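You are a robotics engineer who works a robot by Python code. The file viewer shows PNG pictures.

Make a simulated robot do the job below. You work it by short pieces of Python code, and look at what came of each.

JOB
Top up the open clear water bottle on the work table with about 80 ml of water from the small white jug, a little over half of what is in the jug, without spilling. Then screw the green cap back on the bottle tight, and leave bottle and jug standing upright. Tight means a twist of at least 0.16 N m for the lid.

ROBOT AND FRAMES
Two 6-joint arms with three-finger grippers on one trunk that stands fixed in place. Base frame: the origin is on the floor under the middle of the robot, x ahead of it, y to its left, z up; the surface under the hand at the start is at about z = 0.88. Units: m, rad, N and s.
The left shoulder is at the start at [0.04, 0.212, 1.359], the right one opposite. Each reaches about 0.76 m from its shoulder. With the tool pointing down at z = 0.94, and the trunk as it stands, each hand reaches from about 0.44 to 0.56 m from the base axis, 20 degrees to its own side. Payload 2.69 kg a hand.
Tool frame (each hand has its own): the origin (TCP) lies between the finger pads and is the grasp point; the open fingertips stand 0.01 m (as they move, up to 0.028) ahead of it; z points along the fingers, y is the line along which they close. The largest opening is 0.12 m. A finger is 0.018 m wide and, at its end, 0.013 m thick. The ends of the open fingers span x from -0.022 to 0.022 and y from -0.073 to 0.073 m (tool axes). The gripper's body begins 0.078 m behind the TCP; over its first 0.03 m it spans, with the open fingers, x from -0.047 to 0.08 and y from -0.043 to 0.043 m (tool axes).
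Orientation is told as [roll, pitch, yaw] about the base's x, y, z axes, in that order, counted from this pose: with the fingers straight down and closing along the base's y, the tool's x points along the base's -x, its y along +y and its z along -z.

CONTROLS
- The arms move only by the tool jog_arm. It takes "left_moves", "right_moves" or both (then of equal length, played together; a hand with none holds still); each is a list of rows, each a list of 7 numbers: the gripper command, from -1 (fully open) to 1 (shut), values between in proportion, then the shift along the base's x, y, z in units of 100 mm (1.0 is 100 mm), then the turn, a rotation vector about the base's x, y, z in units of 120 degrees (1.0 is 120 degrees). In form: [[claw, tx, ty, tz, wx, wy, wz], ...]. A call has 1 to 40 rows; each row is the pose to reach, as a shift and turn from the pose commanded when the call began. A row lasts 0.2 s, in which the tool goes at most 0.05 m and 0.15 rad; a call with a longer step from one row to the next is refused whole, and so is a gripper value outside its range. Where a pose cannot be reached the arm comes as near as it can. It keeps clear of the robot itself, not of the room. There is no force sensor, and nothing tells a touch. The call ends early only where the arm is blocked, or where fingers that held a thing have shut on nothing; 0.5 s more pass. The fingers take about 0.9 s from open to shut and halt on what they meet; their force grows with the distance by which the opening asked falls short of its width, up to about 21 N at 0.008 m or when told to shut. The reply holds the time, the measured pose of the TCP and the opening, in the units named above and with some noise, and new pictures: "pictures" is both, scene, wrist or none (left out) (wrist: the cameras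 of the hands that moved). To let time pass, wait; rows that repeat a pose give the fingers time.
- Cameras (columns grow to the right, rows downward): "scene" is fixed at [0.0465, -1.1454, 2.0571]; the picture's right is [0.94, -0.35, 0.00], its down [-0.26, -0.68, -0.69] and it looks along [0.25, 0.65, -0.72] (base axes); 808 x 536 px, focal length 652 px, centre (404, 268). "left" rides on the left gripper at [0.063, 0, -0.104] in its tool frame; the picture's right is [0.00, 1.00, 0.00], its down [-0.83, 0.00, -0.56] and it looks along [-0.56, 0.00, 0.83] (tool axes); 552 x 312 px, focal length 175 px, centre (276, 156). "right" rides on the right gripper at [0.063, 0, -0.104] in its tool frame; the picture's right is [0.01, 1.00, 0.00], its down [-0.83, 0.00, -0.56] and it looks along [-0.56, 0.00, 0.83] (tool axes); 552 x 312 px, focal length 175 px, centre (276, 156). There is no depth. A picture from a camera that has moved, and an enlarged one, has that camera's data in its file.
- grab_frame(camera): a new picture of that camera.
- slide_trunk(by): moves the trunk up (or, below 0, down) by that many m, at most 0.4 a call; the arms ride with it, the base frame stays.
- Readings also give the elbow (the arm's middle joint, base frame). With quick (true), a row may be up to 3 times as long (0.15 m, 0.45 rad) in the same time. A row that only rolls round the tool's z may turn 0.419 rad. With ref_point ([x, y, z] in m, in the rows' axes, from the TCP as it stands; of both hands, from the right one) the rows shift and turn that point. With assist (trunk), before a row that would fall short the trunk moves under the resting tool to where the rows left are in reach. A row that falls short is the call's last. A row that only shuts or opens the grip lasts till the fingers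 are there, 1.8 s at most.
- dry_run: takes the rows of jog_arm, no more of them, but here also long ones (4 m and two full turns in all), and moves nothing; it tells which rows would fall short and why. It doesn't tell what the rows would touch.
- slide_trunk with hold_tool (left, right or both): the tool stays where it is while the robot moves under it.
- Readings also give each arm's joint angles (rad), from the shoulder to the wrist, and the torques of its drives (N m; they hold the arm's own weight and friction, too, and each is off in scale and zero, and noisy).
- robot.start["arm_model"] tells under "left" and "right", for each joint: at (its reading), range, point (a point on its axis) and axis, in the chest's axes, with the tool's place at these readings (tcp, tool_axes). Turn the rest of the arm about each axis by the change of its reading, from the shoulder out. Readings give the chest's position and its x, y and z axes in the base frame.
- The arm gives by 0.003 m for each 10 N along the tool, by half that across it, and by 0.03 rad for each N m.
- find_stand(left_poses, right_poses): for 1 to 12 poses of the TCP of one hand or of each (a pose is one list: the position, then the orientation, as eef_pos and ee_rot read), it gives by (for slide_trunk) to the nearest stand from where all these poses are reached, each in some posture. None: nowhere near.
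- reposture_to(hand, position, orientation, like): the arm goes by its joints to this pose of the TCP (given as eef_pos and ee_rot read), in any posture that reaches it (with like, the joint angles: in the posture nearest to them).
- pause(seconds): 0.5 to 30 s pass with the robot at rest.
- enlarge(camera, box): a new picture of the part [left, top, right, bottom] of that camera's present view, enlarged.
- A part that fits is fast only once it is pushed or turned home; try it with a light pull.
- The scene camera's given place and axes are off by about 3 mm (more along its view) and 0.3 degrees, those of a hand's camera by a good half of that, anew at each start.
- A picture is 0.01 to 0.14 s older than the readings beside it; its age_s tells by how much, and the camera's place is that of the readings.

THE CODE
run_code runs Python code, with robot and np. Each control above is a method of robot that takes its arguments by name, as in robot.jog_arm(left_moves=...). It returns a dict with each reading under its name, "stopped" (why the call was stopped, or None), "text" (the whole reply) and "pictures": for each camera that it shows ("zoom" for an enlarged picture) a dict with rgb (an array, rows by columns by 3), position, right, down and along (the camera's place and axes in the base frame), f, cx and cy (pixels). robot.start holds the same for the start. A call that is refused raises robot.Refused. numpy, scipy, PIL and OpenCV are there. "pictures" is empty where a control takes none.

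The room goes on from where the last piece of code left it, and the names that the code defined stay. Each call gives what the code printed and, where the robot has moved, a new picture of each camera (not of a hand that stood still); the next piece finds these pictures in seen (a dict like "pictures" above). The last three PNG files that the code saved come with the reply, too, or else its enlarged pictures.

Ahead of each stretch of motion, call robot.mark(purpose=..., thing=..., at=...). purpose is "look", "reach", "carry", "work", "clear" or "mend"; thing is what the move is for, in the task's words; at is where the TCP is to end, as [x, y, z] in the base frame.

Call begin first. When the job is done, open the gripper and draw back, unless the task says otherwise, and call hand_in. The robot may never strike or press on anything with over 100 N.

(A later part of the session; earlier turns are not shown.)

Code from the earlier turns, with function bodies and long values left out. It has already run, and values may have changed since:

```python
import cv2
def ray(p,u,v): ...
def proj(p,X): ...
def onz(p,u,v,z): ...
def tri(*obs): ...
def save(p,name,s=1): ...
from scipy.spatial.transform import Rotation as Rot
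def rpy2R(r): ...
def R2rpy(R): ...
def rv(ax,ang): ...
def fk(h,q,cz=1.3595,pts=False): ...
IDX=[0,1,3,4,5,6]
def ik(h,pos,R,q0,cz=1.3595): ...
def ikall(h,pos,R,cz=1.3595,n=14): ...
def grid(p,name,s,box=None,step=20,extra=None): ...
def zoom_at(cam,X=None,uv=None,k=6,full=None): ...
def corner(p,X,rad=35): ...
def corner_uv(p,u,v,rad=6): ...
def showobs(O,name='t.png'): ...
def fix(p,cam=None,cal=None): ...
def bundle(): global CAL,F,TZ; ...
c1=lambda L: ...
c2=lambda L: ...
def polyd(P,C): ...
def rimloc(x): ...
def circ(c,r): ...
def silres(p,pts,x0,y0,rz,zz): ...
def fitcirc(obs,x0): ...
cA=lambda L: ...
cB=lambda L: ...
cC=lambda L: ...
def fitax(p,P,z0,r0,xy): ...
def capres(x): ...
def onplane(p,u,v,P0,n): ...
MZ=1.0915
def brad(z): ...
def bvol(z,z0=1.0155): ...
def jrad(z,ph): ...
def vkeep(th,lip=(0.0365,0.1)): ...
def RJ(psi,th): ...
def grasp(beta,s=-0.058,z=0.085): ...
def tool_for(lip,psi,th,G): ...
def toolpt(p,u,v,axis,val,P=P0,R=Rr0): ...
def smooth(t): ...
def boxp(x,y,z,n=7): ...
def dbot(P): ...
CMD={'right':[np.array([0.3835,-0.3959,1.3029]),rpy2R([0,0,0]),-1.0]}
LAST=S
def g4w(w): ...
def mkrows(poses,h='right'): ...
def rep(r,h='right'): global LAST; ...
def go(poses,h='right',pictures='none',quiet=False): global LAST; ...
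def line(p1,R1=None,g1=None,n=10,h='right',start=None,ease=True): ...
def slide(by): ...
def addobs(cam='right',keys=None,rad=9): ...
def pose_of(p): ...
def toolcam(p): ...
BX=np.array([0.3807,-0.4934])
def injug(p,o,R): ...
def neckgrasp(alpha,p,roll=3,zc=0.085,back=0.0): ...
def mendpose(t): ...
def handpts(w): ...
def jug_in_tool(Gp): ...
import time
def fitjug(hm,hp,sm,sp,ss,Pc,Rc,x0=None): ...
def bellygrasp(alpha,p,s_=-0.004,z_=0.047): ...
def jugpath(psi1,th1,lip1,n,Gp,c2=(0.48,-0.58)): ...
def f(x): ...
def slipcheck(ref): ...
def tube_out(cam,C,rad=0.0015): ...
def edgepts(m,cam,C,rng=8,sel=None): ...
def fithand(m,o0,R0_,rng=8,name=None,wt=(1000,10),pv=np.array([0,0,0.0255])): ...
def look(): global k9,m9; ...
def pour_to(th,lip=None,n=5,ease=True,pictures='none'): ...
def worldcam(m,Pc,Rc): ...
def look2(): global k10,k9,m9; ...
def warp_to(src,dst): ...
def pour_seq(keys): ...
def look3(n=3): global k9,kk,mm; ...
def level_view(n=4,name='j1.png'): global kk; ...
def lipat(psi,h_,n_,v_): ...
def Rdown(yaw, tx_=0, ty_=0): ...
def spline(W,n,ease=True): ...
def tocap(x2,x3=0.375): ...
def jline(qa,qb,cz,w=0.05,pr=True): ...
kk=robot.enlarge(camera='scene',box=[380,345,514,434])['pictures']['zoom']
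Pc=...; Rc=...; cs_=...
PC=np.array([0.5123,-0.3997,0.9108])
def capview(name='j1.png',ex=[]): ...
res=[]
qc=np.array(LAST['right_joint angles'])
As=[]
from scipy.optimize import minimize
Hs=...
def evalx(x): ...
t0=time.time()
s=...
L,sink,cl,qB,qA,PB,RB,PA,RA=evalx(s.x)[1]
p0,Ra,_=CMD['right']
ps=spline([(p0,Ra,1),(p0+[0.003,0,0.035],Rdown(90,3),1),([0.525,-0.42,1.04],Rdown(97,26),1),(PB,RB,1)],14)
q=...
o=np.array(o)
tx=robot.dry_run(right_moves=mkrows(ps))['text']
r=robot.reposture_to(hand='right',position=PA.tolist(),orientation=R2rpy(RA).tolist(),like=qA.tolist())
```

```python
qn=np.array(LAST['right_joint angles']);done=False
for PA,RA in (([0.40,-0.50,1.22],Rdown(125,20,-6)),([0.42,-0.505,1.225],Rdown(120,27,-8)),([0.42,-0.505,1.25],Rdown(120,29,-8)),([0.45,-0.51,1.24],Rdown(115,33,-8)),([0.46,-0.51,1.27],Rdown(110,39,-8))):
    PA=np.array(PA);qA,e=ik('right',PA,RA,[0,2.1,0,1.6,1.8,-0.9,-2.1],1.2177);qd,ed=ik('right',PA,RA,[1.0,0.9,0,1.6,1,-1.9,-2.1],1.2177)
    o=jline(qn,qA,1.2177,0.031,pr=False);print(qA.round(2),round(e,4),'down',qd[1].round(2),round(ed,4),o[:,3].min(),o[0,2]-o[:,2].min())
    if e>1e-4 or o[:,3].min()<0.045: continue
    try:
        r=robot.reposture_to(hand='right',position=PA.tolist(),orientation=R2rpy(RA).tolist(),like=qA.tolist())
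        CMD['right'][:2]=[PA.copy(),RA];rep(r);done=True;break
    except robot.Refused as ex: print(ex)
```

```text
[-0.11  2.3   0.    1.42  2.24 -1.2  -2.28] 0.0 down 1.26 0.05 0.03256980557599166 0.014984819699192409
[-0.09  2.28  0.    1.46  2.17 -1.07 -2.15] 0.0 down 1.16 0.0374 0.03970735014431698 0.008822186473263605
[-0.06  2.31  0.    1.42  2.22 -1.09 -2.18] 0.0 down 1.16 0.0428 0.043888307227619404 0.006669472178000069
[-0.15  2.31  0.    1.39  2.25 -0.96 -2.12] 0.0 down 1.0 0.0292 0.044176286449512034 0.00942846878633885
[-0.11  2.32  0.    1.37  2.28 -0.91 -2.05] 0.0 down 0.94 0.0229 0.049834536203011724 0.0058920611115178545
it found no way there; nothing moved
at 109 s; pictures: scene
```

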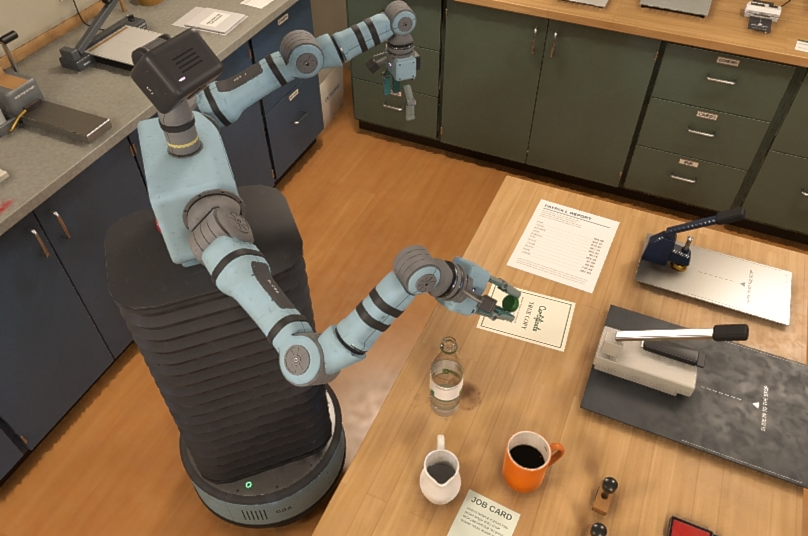

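```python
for PA,RA in (([0.44,-0.505,1.22],Rdown(120,46,-12)),([0.46,-0.51,1.235],Rdown(115,52,-12)),([0.48,-0.51,1.25],Rdown(110,58,-12))):
    PA=np.array(PA);qA,e=ik('right',PA,RA,[0,2.1,0,1.6,1.8,-0.9,-2.1],1.2177)
    o=jline(qn,qA,1.2177,0.031,pr=False);print(qA.round(2),round(e,4),o[:,3].round(3),o[0,2]-o[:,2].min())
    if e>1e-4 or o[:,3].min()<0.068 or qA[1]<1.85: continue
    try:
        r=robot.reposture_to(hand='right',position=PA.tolist(),orientation=R2rpy(RA).tolist(),like=qA.tolist())
        CMD['right'][:2]=[PA.copy(),RA];rep(r);done=True;break
    except robot.Refused as ex: print(ex)
```

```text
[ 0.19  1.95  0.    1.78  1.58 -0.94 -1.79] 0.0 [0.074 0.071 0.07  0.072 0.075 0.079 0.083 0.088 0.093] 0.0
stop None t 111.0 pos [0.4409, -0.5058, 1.2204] rot [-0.665, 0.542, 1.904] w 0.0307 cz 1.219
  cmd [ 0.44  -0.505  1.22 ] [-0.6611  0.5447  1.9033] q [0.192, 1.95, 0.0, 1.775, 1.58, -0.944, -1.794] tau [6.39, 10.83, -0.33, -1.92, -0.57, 0.87, -0.09]
at 111 s; pictures: scene, right
```

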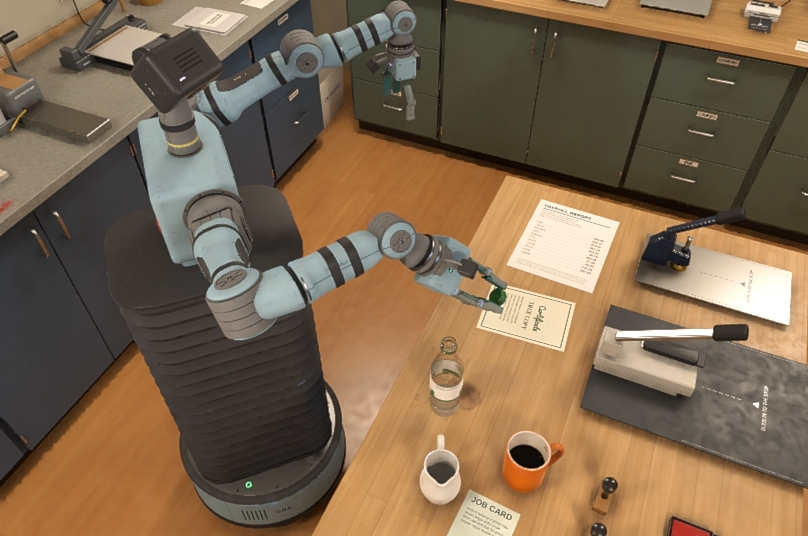

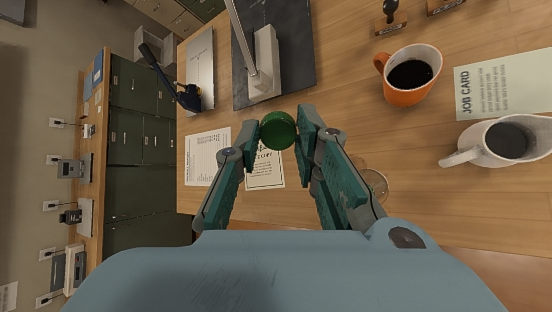

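```python
Y0=150
ps=spline([(PA,RA,1),([0.394,-0.497,1.172],Rdown(143,14,-4),1),([*BX,1.133],Rdown(Y0),1)],11)
tx=robot.dry_run(right_moves=mkrows(ps+[(np.array([*BX,1.105]),Rdown(Y0),1)]))['text'];print(tx,[round(float(dbot(Hs@R.T+p)),3) for p,R,_ in ps])
assert 'every row' in tx
robot.mark(purpose='carry',thing='green cap',at=[*BX.tolist(),1.115])
r=go(ps)
Pc,Rc=CMD['right'][:2]
def capview(name='j1.png'):
    Pc,Rc=CMD['right'][:2]
    m=robot.enlarge(camera='right',box=[206,80,346,160])['pictures']['zoom'];m['cam']='right'
    grid(toolcam(m),name,2.5,None,0,[(circ([0,0,0.0318],0.0157)[::4],(255,0,0)),(circ([0,0,0.0206],0.015)[::4],(0,0,255)),((circ([*BX,1.0753],0.0165)[::3]-Pc)@Rc,(255,255,0)),((circ([*BX,MZ],0.0127)[::3]-Pc)@Rc,(0,255,255))]);return m
cp2=capview()
def sceneview(name='j2.png'):
    global cs_
    Pc,Rc=CMD['right'][:2]
    cs_=zoom_at('scene',X=[*BX,1.07],k=6);grid(fix(cs_),name,3.2,[250,60,560,400],0,[(circ(Pc+Rc@[0,0,0.0318],0.0157)[::4],(255,0,0)),(circ([*BX,1.0753],0.0165)[::4],(255,255,0))])
sceneview()
```

```text
every row is in reach [0.086, 0.08, 0.072, 0.064, 0.057, 0.049, 0.042, 0.032, 0.022, 0.015, 0.01]
stop None t 113.5 pos [0.3805, -0.494, 1.1341] rot [-0.002, 0.005, 2.62] w 0.0307 cz 1.2191
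  cmd [ 0.3807 -0.4934  1.133 ] [0.    0.    2.618] q [-0.443, 2.334, 0.0, 1.283, 2.402, -1.33, -2.833] tau [9.3, 8.7, -0.43, -3.56, 0.06, -0.01, -0.05]
at 114 s; pictures: scene, right, j1.png, j2.png
```

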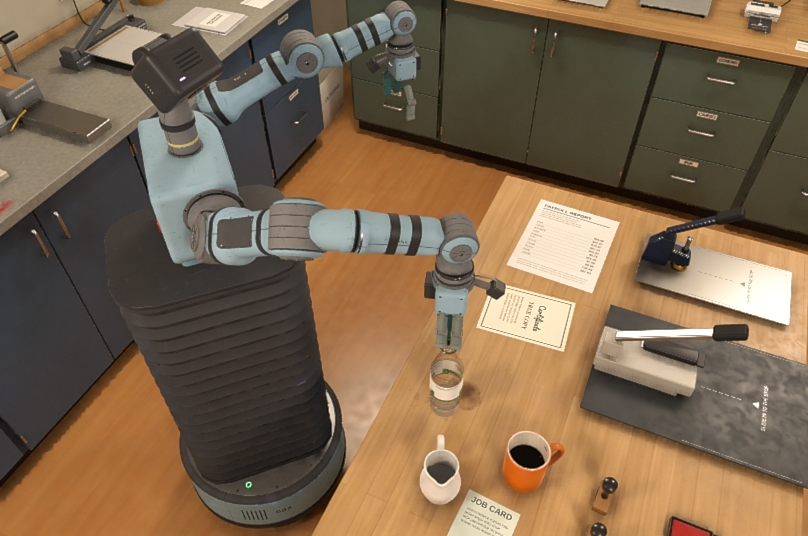

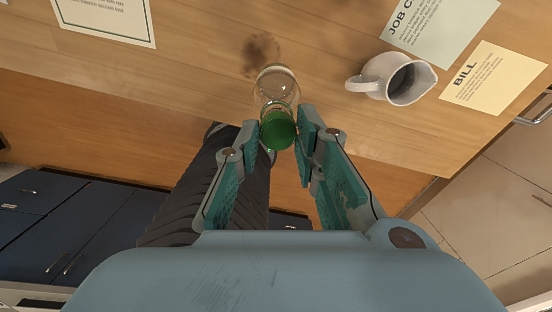

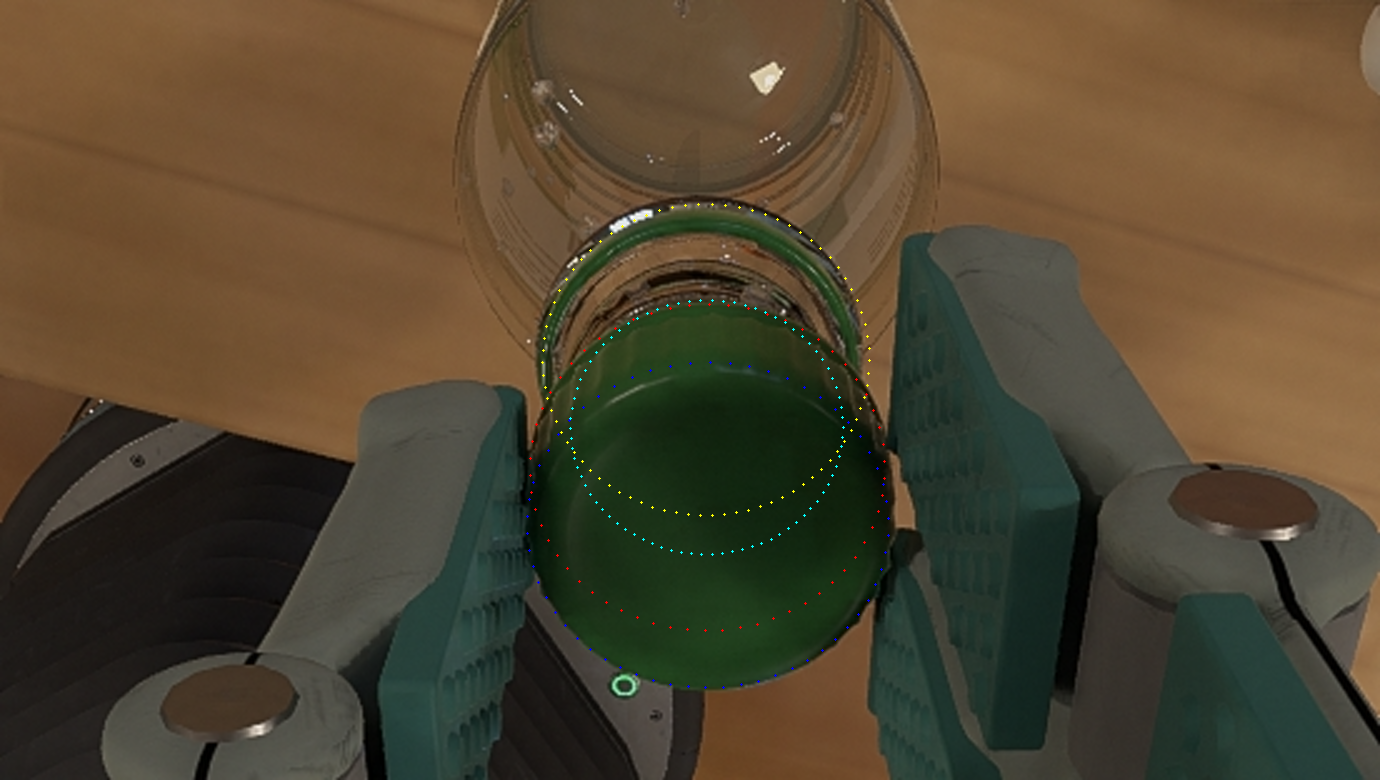

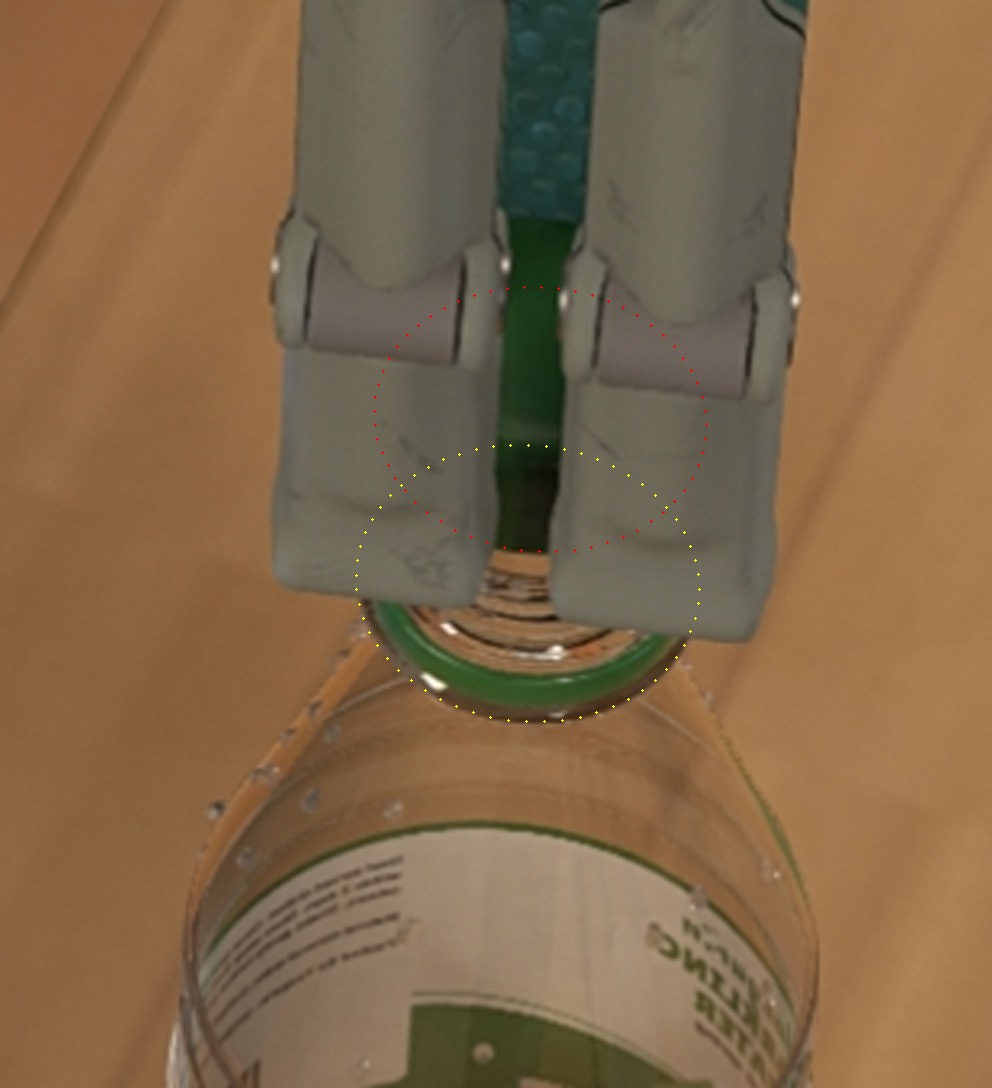

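```python
TAU0=np.array(LAST['right_joint torques']);TAU0[6]=-0.07
def wrench(r):
    q=np.array(r['right_joint angles']);p,R=fk('right',q);J=[]
    for i in IDX:
        d=np.zeros(7);d[i]=1e-5;p2,R2=fk('right',q+d);J.append(np.r_[(p2-p),Rot.from_matrix(R2@R.T).as_rotvec()]/1e-5)
    J=np.array(J);dt=(np.array(r['right_joint torques'])-TAU0)[IDX];w=np.array([1,1,2,6,6,20.])
    x=np.linalg.lstsq(J[:,[0,1,2,5]]*w[:,None],dt*w,rcond=None)[0]
    print('  hand pushes F',x[:3].round(1),'twist cw',round(-x[3],3));return x
AX=(Pc+Rc@[0.0006,-0.0007,0])[:2];print(AX)
r=go(line([*AX,1.1155],n=5));wrench(r)
cp2=capview();sceneview()
```

```text
[ 0.3816 -0.4931]
stop None t 115.0 pos [0.3823, -0.4936, 1.1177] rot [0.005, -0.003, 2.62] w 0.0307 cz 1.22
  cmd [ 0.3816 -0.4931  1.1155] [0.    0.    2.618] q [-0.48, 2.325, 0.0, 1.293, 2.4, -1.295, -2.827] tau [7.81, 7.78, -0.45, -2.56, 0.27, 0.09, -0.08]
  hand pushes F [ 0.6  0.9 -4.6] twist cw -0.011
at 116 s; pictures: scene, right, j1.png, j2.png
```

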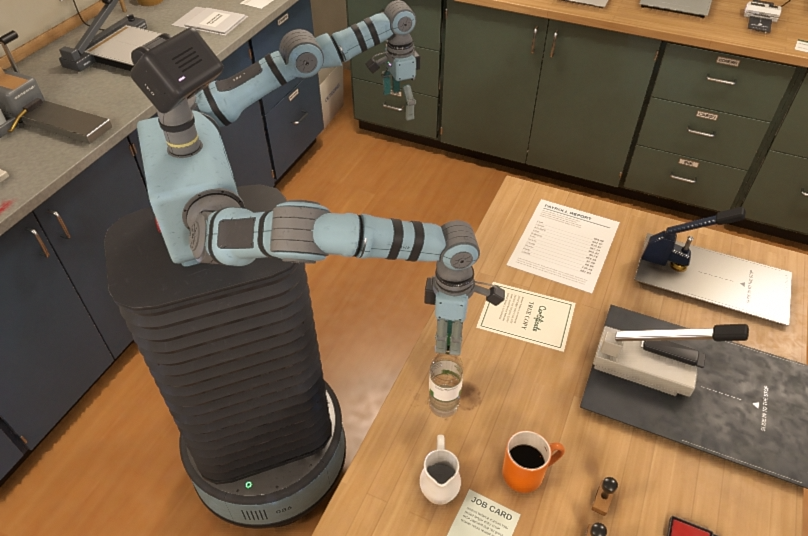

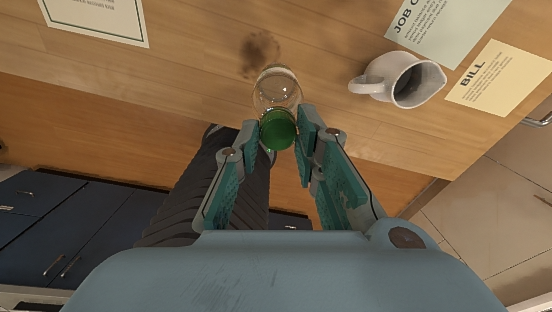

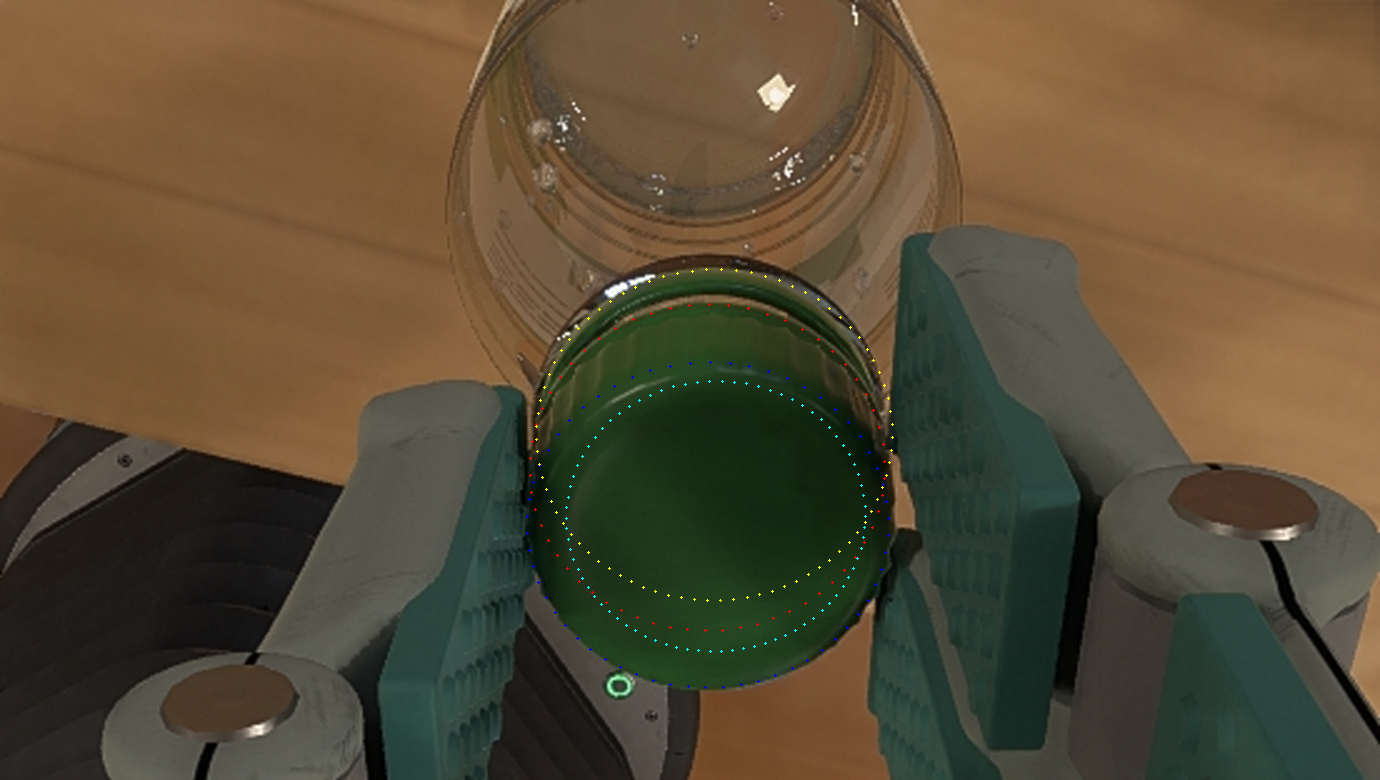

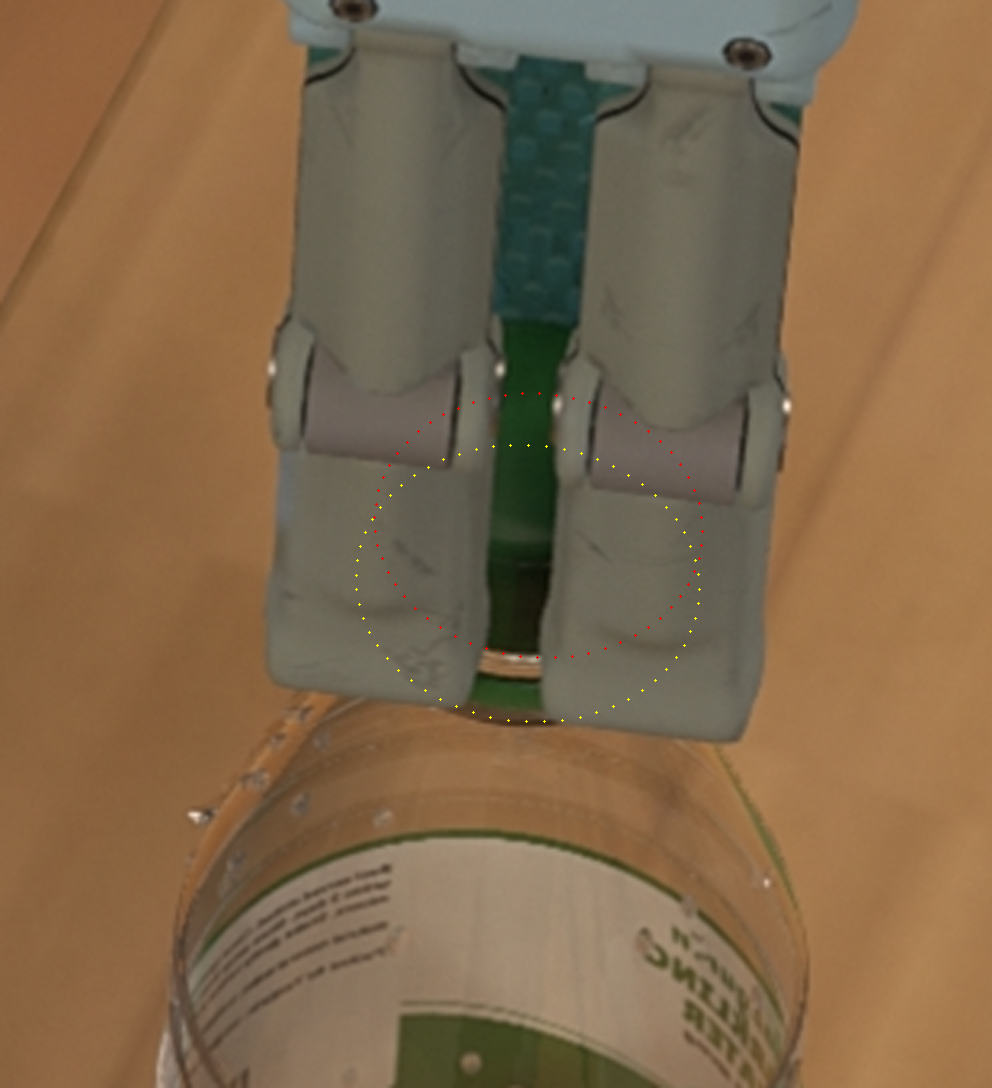

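```python
def unwrap(p,xy):
    K=fix(p,'scene');ph=np.radians(np.linspace(-117-70,-117+70,561));hh=np.linspace(0.115,0.0,231)
    PP,HH=np.meshgrid(ph,hh);X=np.stack([xy[0]+0.0325*np.cos(PP),xy[1]+0.0325*np.sin(PP),0.879+HH],-1)
    uv=proj(K,X.reshape(-1,3)).reshape(231,561,2).astype(np.float32)-0.5
    return cv2.remap(np.array(p['rgb']).astype(np.uint8),uv[...,0],uv[...,1],cv2.INTER_CUBIC)
kk0=kk;BV=[kk0]
def botview():
    p=robot.enlarge(camera='scene',box=[380,333,514,422])['pictures']['zoom'];p['cam']='scene';BV.append(p)
    save(np.hstack([warp_to(x,p)[:,280:540] for x in BV[-3:]]),'j2.png',2)
botview()
YAW=Y0
def turn(d,dz,n,dxy=(0,0)):
    global YAW
    p0=CMD['right'][0];ts=np.arange(1,n+1)/n
    ps=[(p0+np.array([*dxy,dz])*t,Rdown(YAW-d*t),1.0) for t in ts]
    r=go(ps);YAW-=d;wrench(r);print('  yaw lag deg',((np.degrees(r['right_ee_rot'][2])-YAW+180)%360-180).round(2));return r
robot.mark(purpose='work',thing='green cap',at=[*AX.tolist(),1.112])
r=turn(100,-0.0018,13,(-0.0005,-0.0003))
botview();cp2=capview()
```

```text
stop None t 118.6 pos [0.3796, -0.4929, 1.117] rot [-0.004, 0.0, 0.874] w 0.0307 cz 1.22
  cmd [ 0.3811 -0.4934  1.1137] [0.     0.     0.8727] q [-0.463, 2.311, 0.0, 1.314, 2.381, -1.285, -1.07] tau [7.65, 6.59, -0.47, -1.99, -0.11, -0.24, -0.05]
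  hand pushes F [-1.2 -0.4 -6.8] twist cw 0.017
  yaw lag deg 0.08
at 119 s; pictures: scene, right, j2.png, j1.png
```

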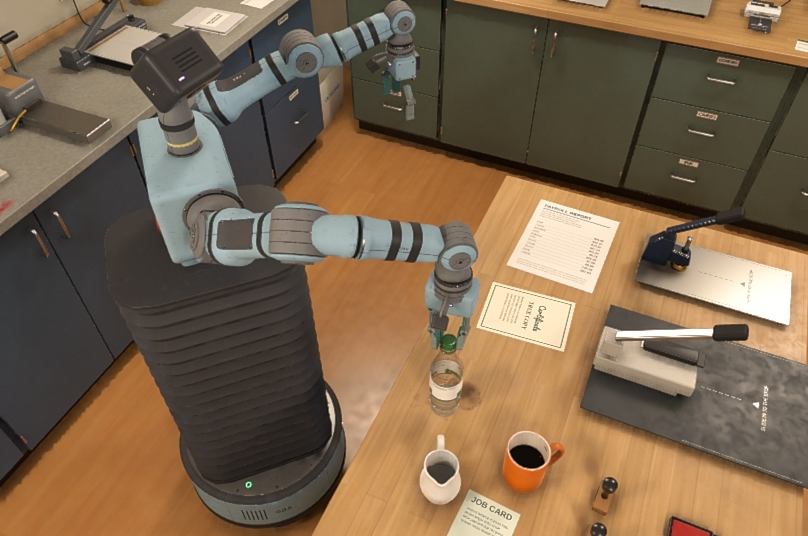

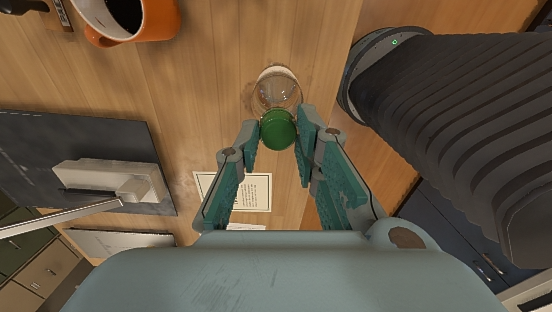

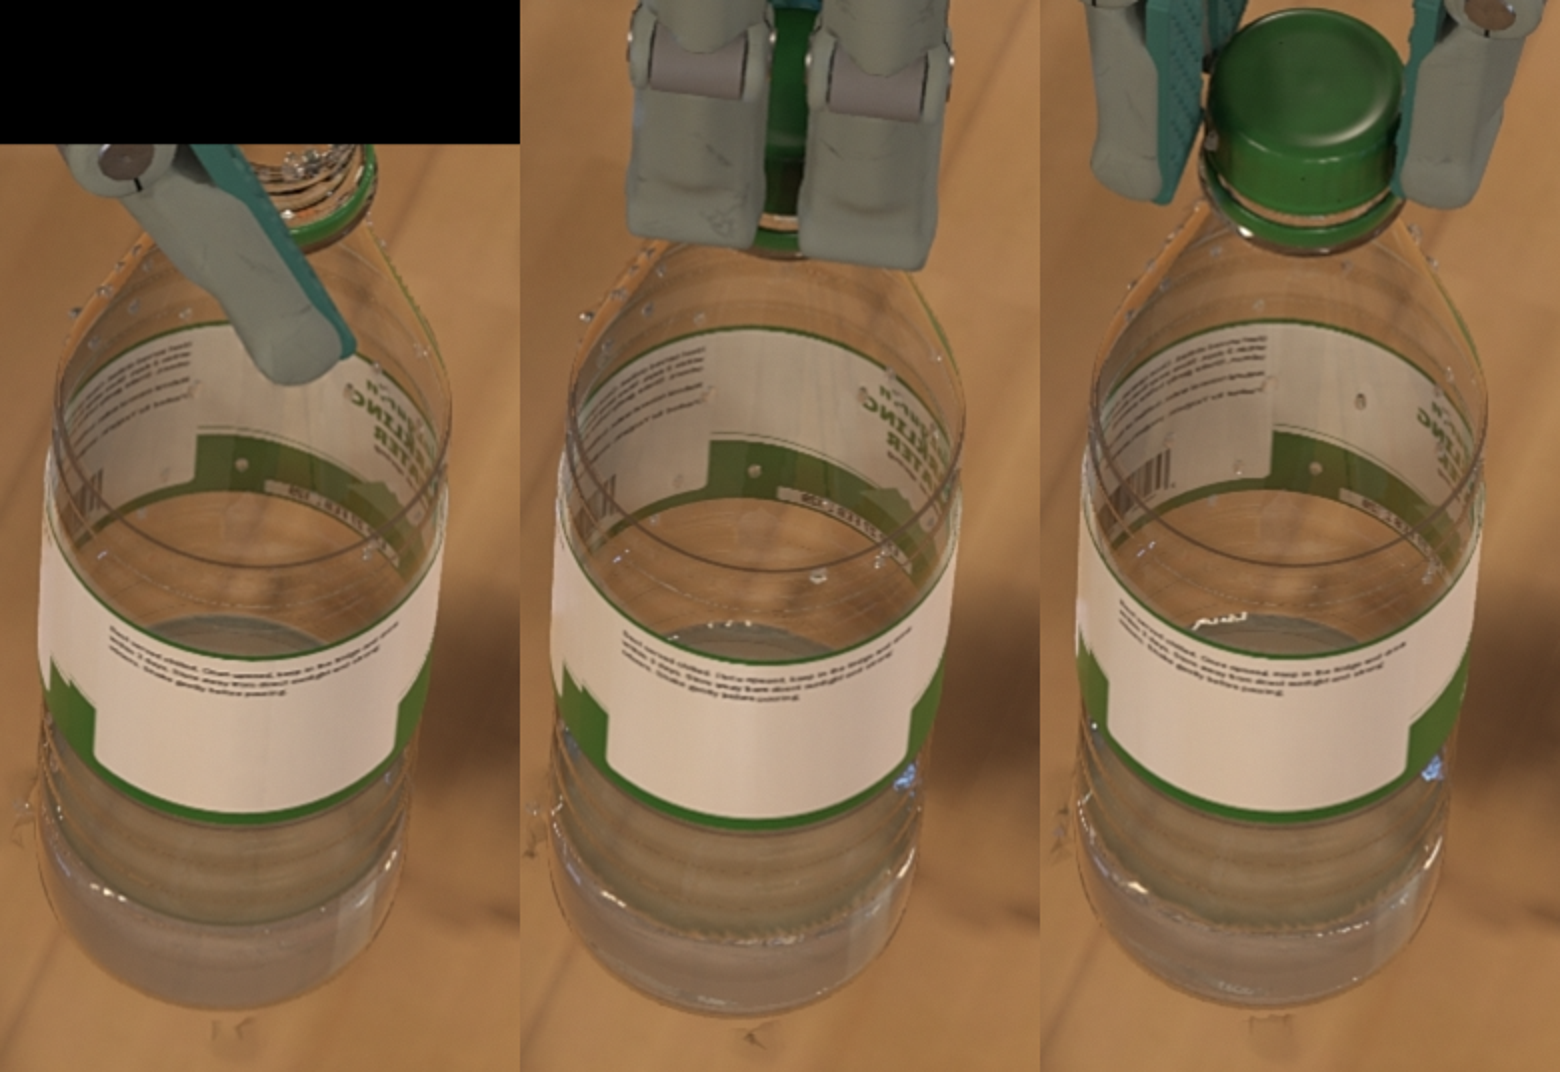

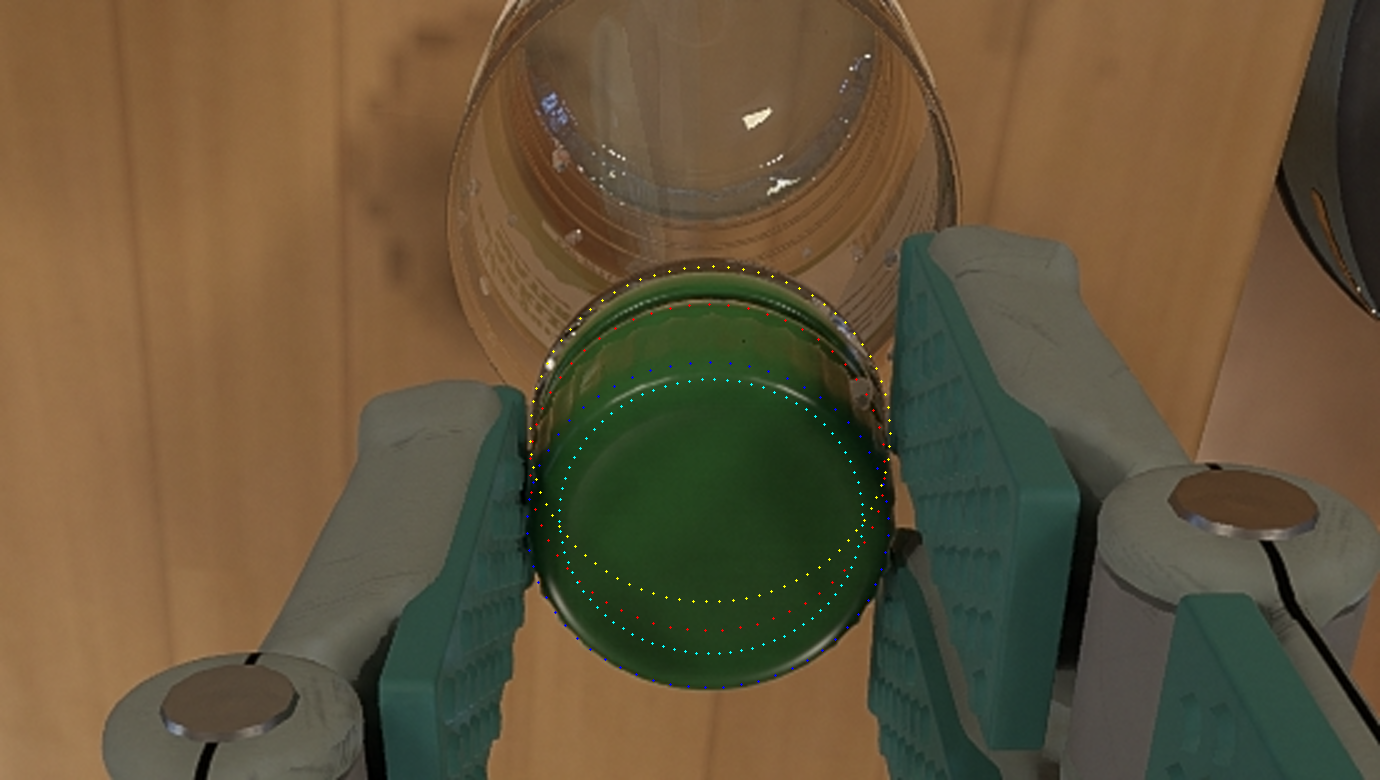

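```python
def turn(d,dz,n,press=0,dxy=(0,0)):
    global YAW
    p0=CMD['right'][0];ts=np.arange(1,n+1)/n
    ps=[(p0+np.array([*dxy,dz])*t-[0,0,press*min(1,(i+1)/2)],Rdown(YAW-d*t),1.0) for i,t in enumerate(ts)]
    r=go(ps);YAW-=d;x=wrench(r);print('  yaw lag deg',((np.degrees(r['right_ee_rot'][2])-YAW+180)%360-180).round(2));return r,x
r,x=turn(125,-0.0011,16,0.0024)
botview();cp2=capview()
```

```text
stop None t 122.6 pos [0.3814, -0.4917, 1.1161] rot [0.001, -0.007, -1.309] w 0.0307 cz 1.2184
  cmd [ 0.3811 -0.4934  1.1102] [ 0.     0.    -1.309] q [-0.471, 2.316, 0.0, 1.316, 2.382, -1.278, 1.115] tau [5.9, 6.35, -0.54, -1.62, 0.13, 0.14, -0.03]
  hand pushes F [  0.7   0.2 -10.6] twist cw 0.038
  yaw lag deg -0.0
at 124 s; pictures: scene, right, j2.png, j1.png
```

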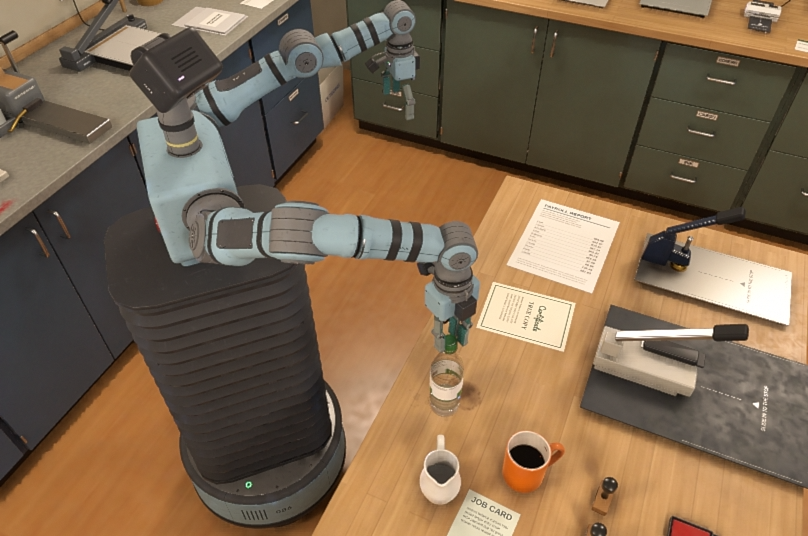

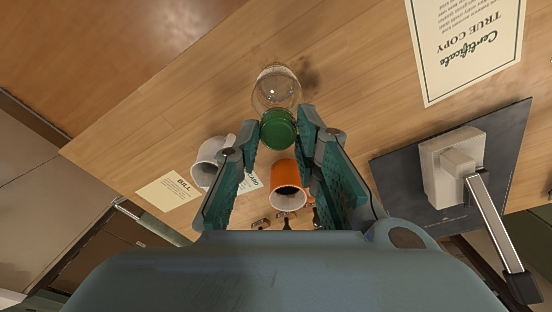

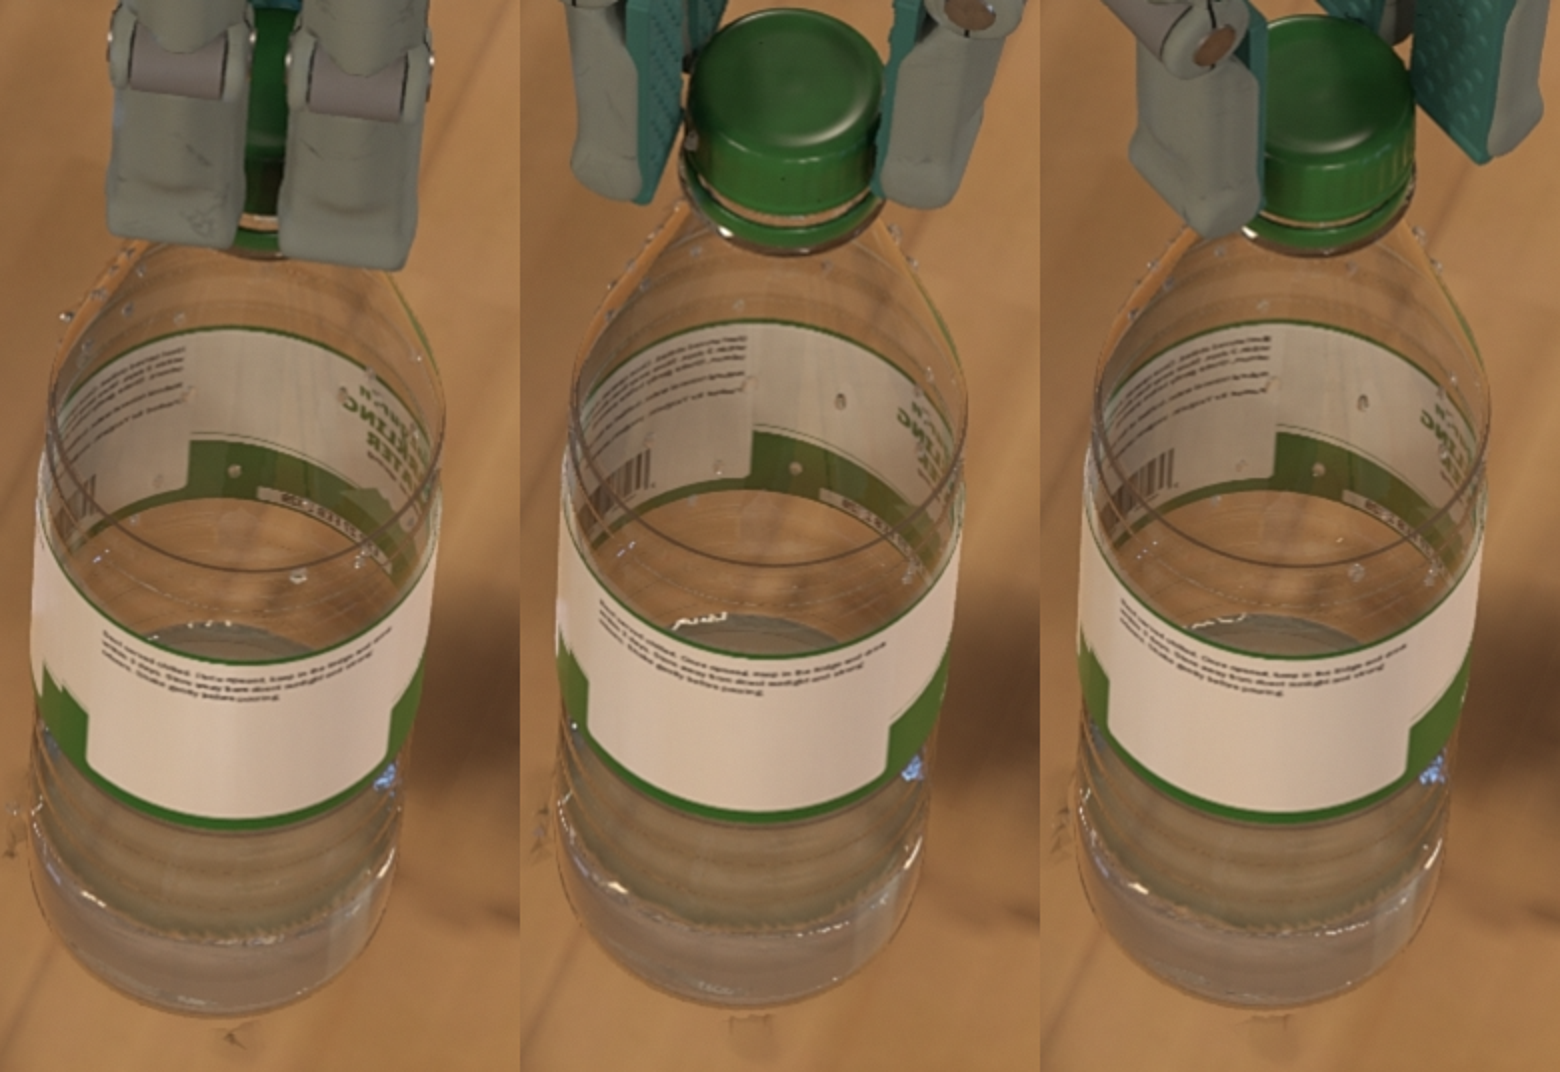

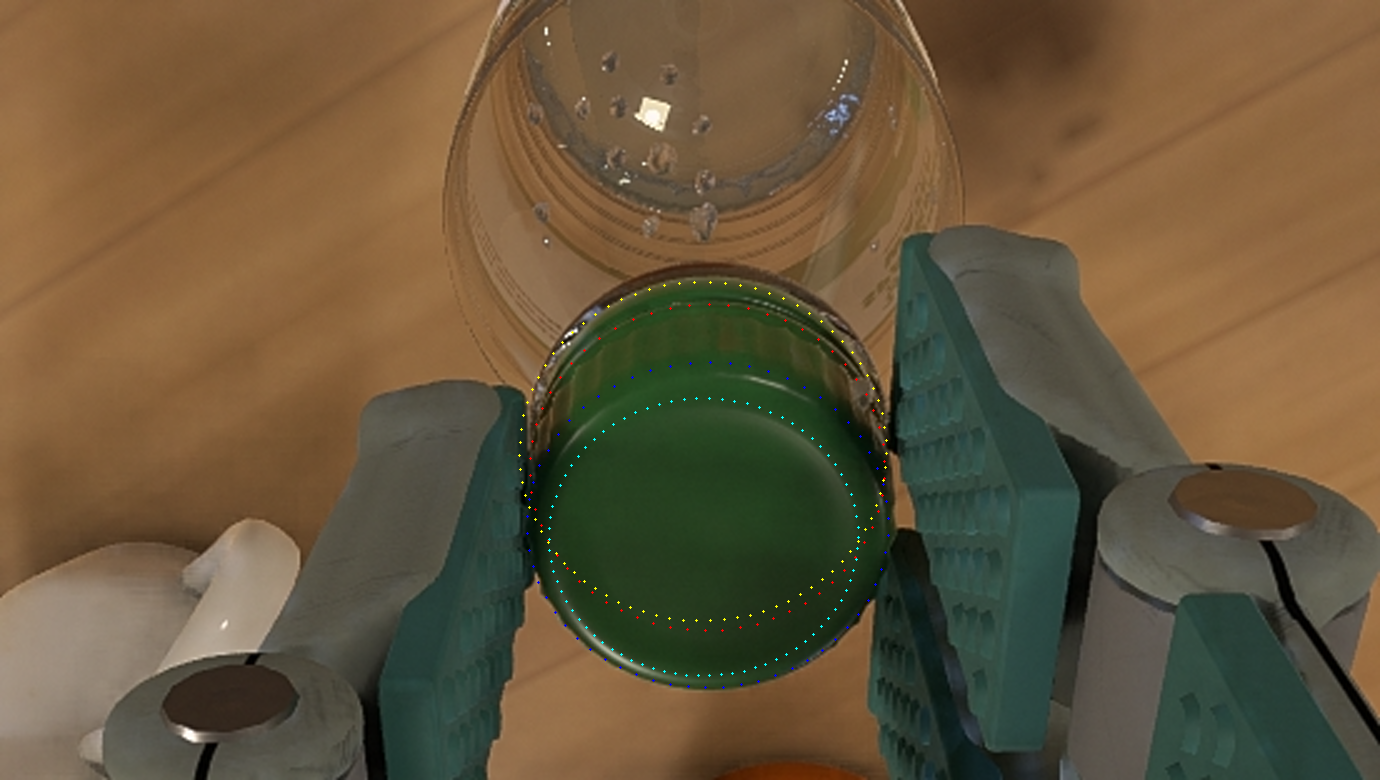

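```python
r,x=turn(62,-0.0005,8,0.001)
if -x[3]<0.1: r,x=turn(40,-0.0003,6,0.0)
botview();cp2=capview()
```

```text
stop None t 129.1 pos [0.3809, -0.492, 1.1156] rot [0.003, -0.003, -2.383] w 0.0307 cz 1.2184
  cmd [ 0.3811 -0.4934  1.1087] [ 0.      0.     -2.3911] q [-0.476, 2.314, 0.0, 1.307, 2.389, -1.281, 2.182] tau [4.86, 5.02, -0.53, -1.6, -0.16, 0.18, 0.04]
  hand pushes F [  0.6  -1.3 -13.7] twist cw 0.11
  yaw lag deg 0.46
at 129 s; pictures: scene, right, j2.png, j1.png
```

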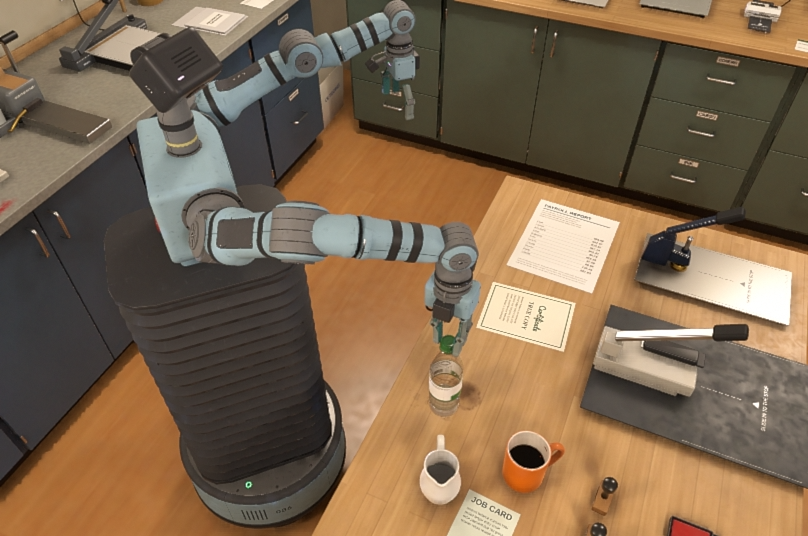

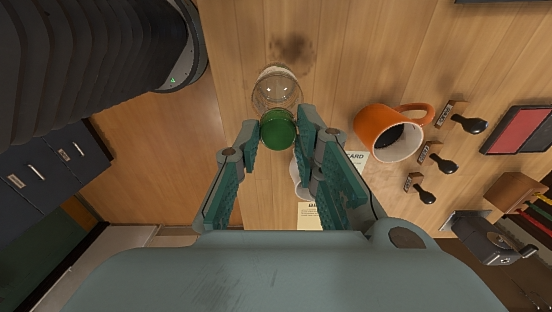

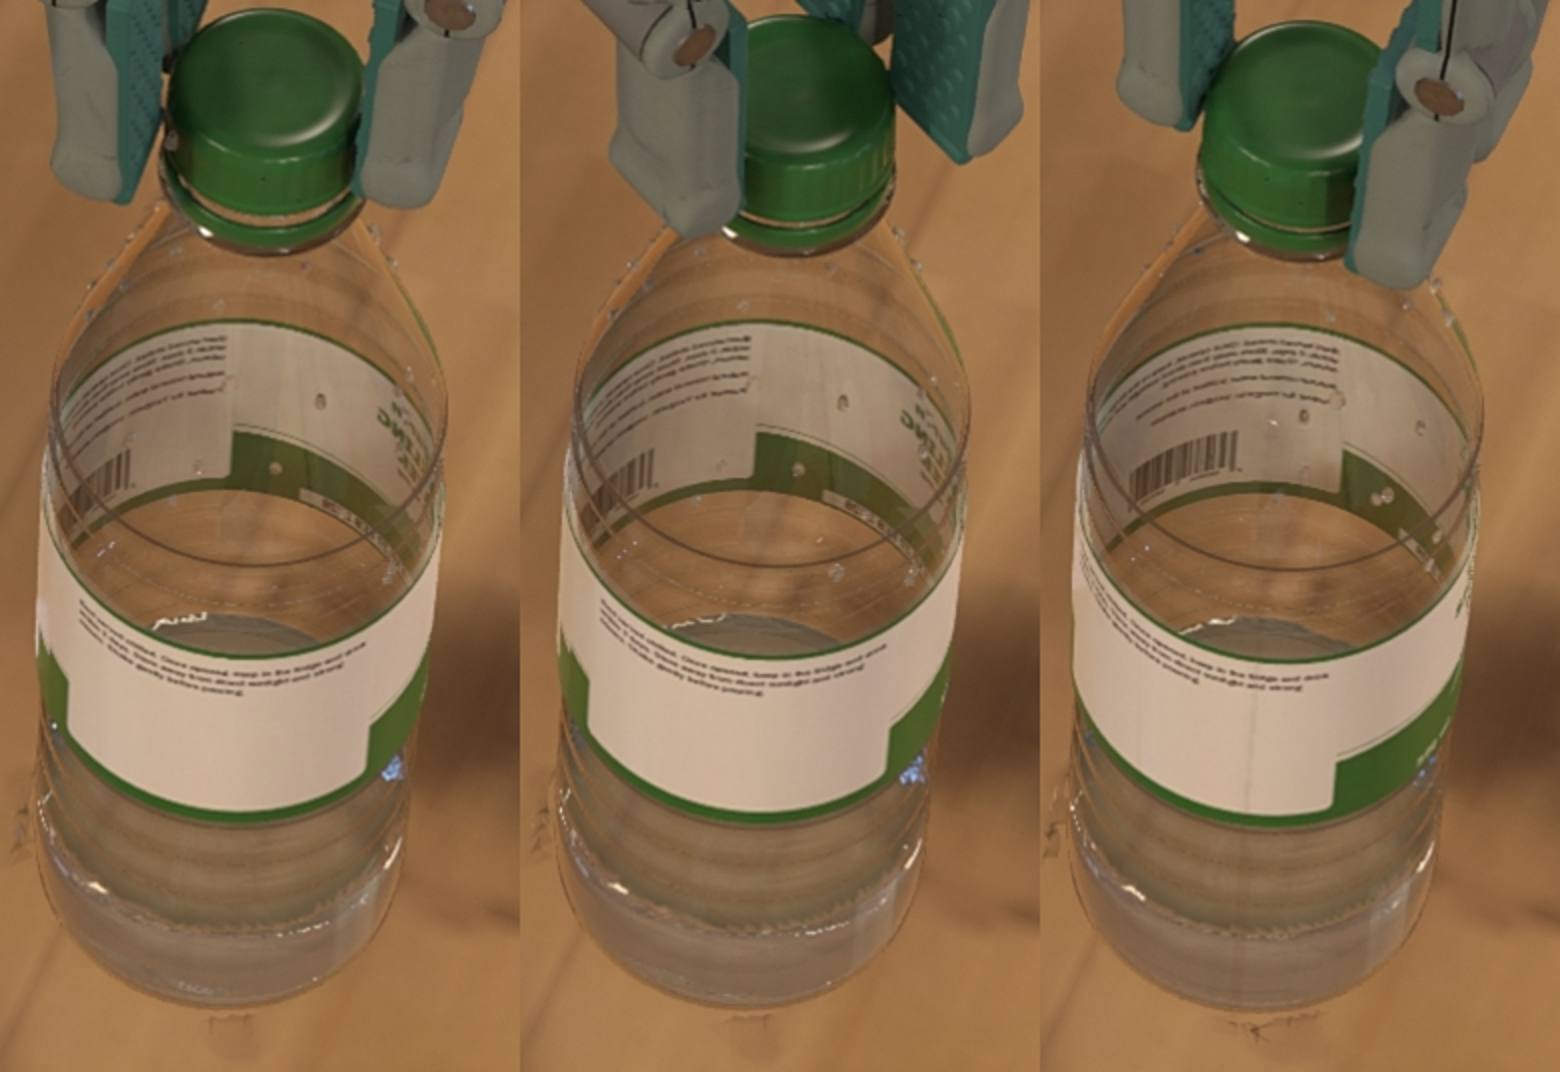

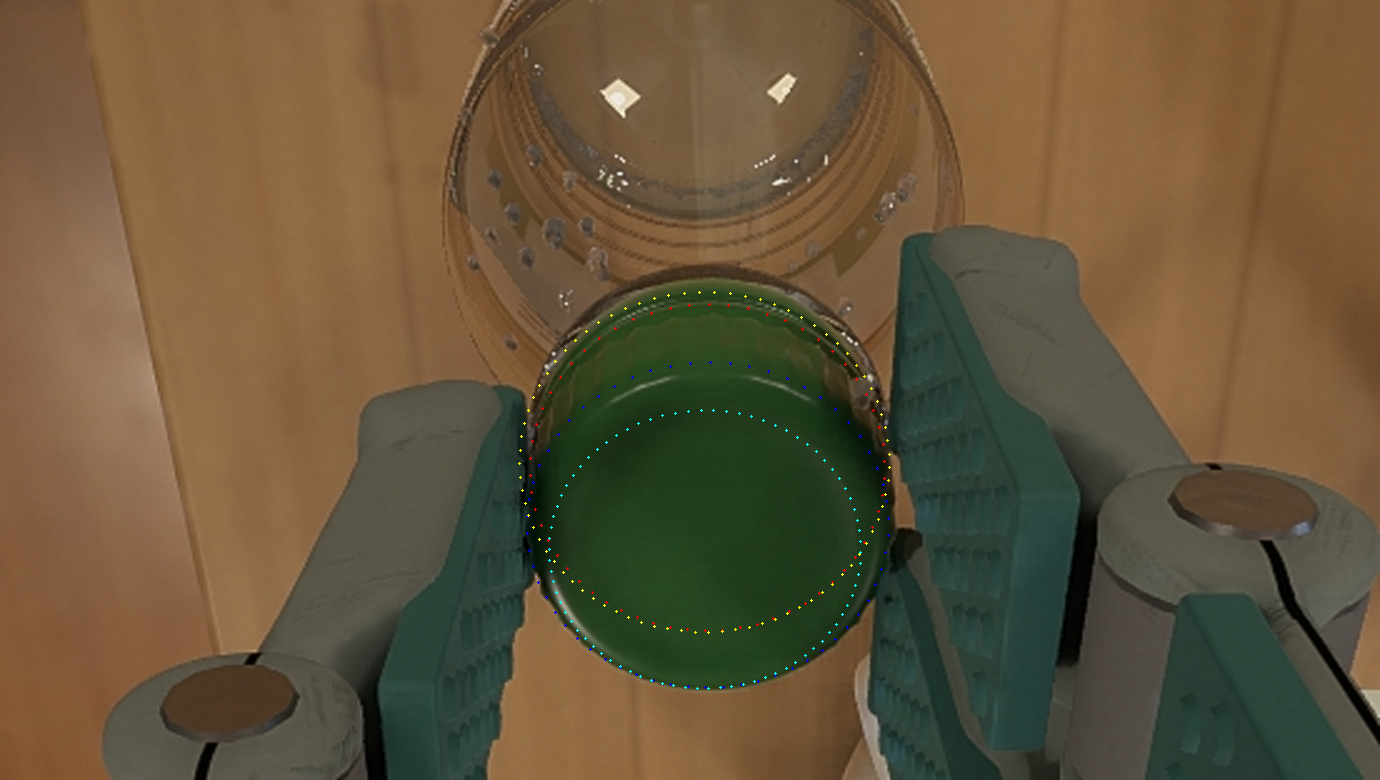

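```python
p0=CMD['right'][0]
ps=[(p0-[0,0,dz],Rdown(YAW-d),1.0) for dz,d in ((0.0022,0),(0.0044,1),(0.0048,4),(0.0048,7),(0.0048,10),(0.0048,13))]
r=go(ps);YAW-=13;wrench(r)
botview();cp2=capview()
```

```text
stop None t 131.0 pos [0.3803, -0.4899, 1.1145] rot [0.006, 0.001, -2.61] w 0.0307 cz 1.2204
  cmd [ 0.3811 -0.4934  1.1039] [ 0.     0.    -2.618] q [-0.48, 2.314, 0.0, 1.307, 2.388, -1.276, 2.409] tau [1.39, 2.95, -0.61, 0.64, 0.16, 0.04, 0.17]
  hand pushes F [  0.3   0.2 -23.7] twist cw 0.238
at 131 s; pictures: scene, right, j2.png, j1.png
```

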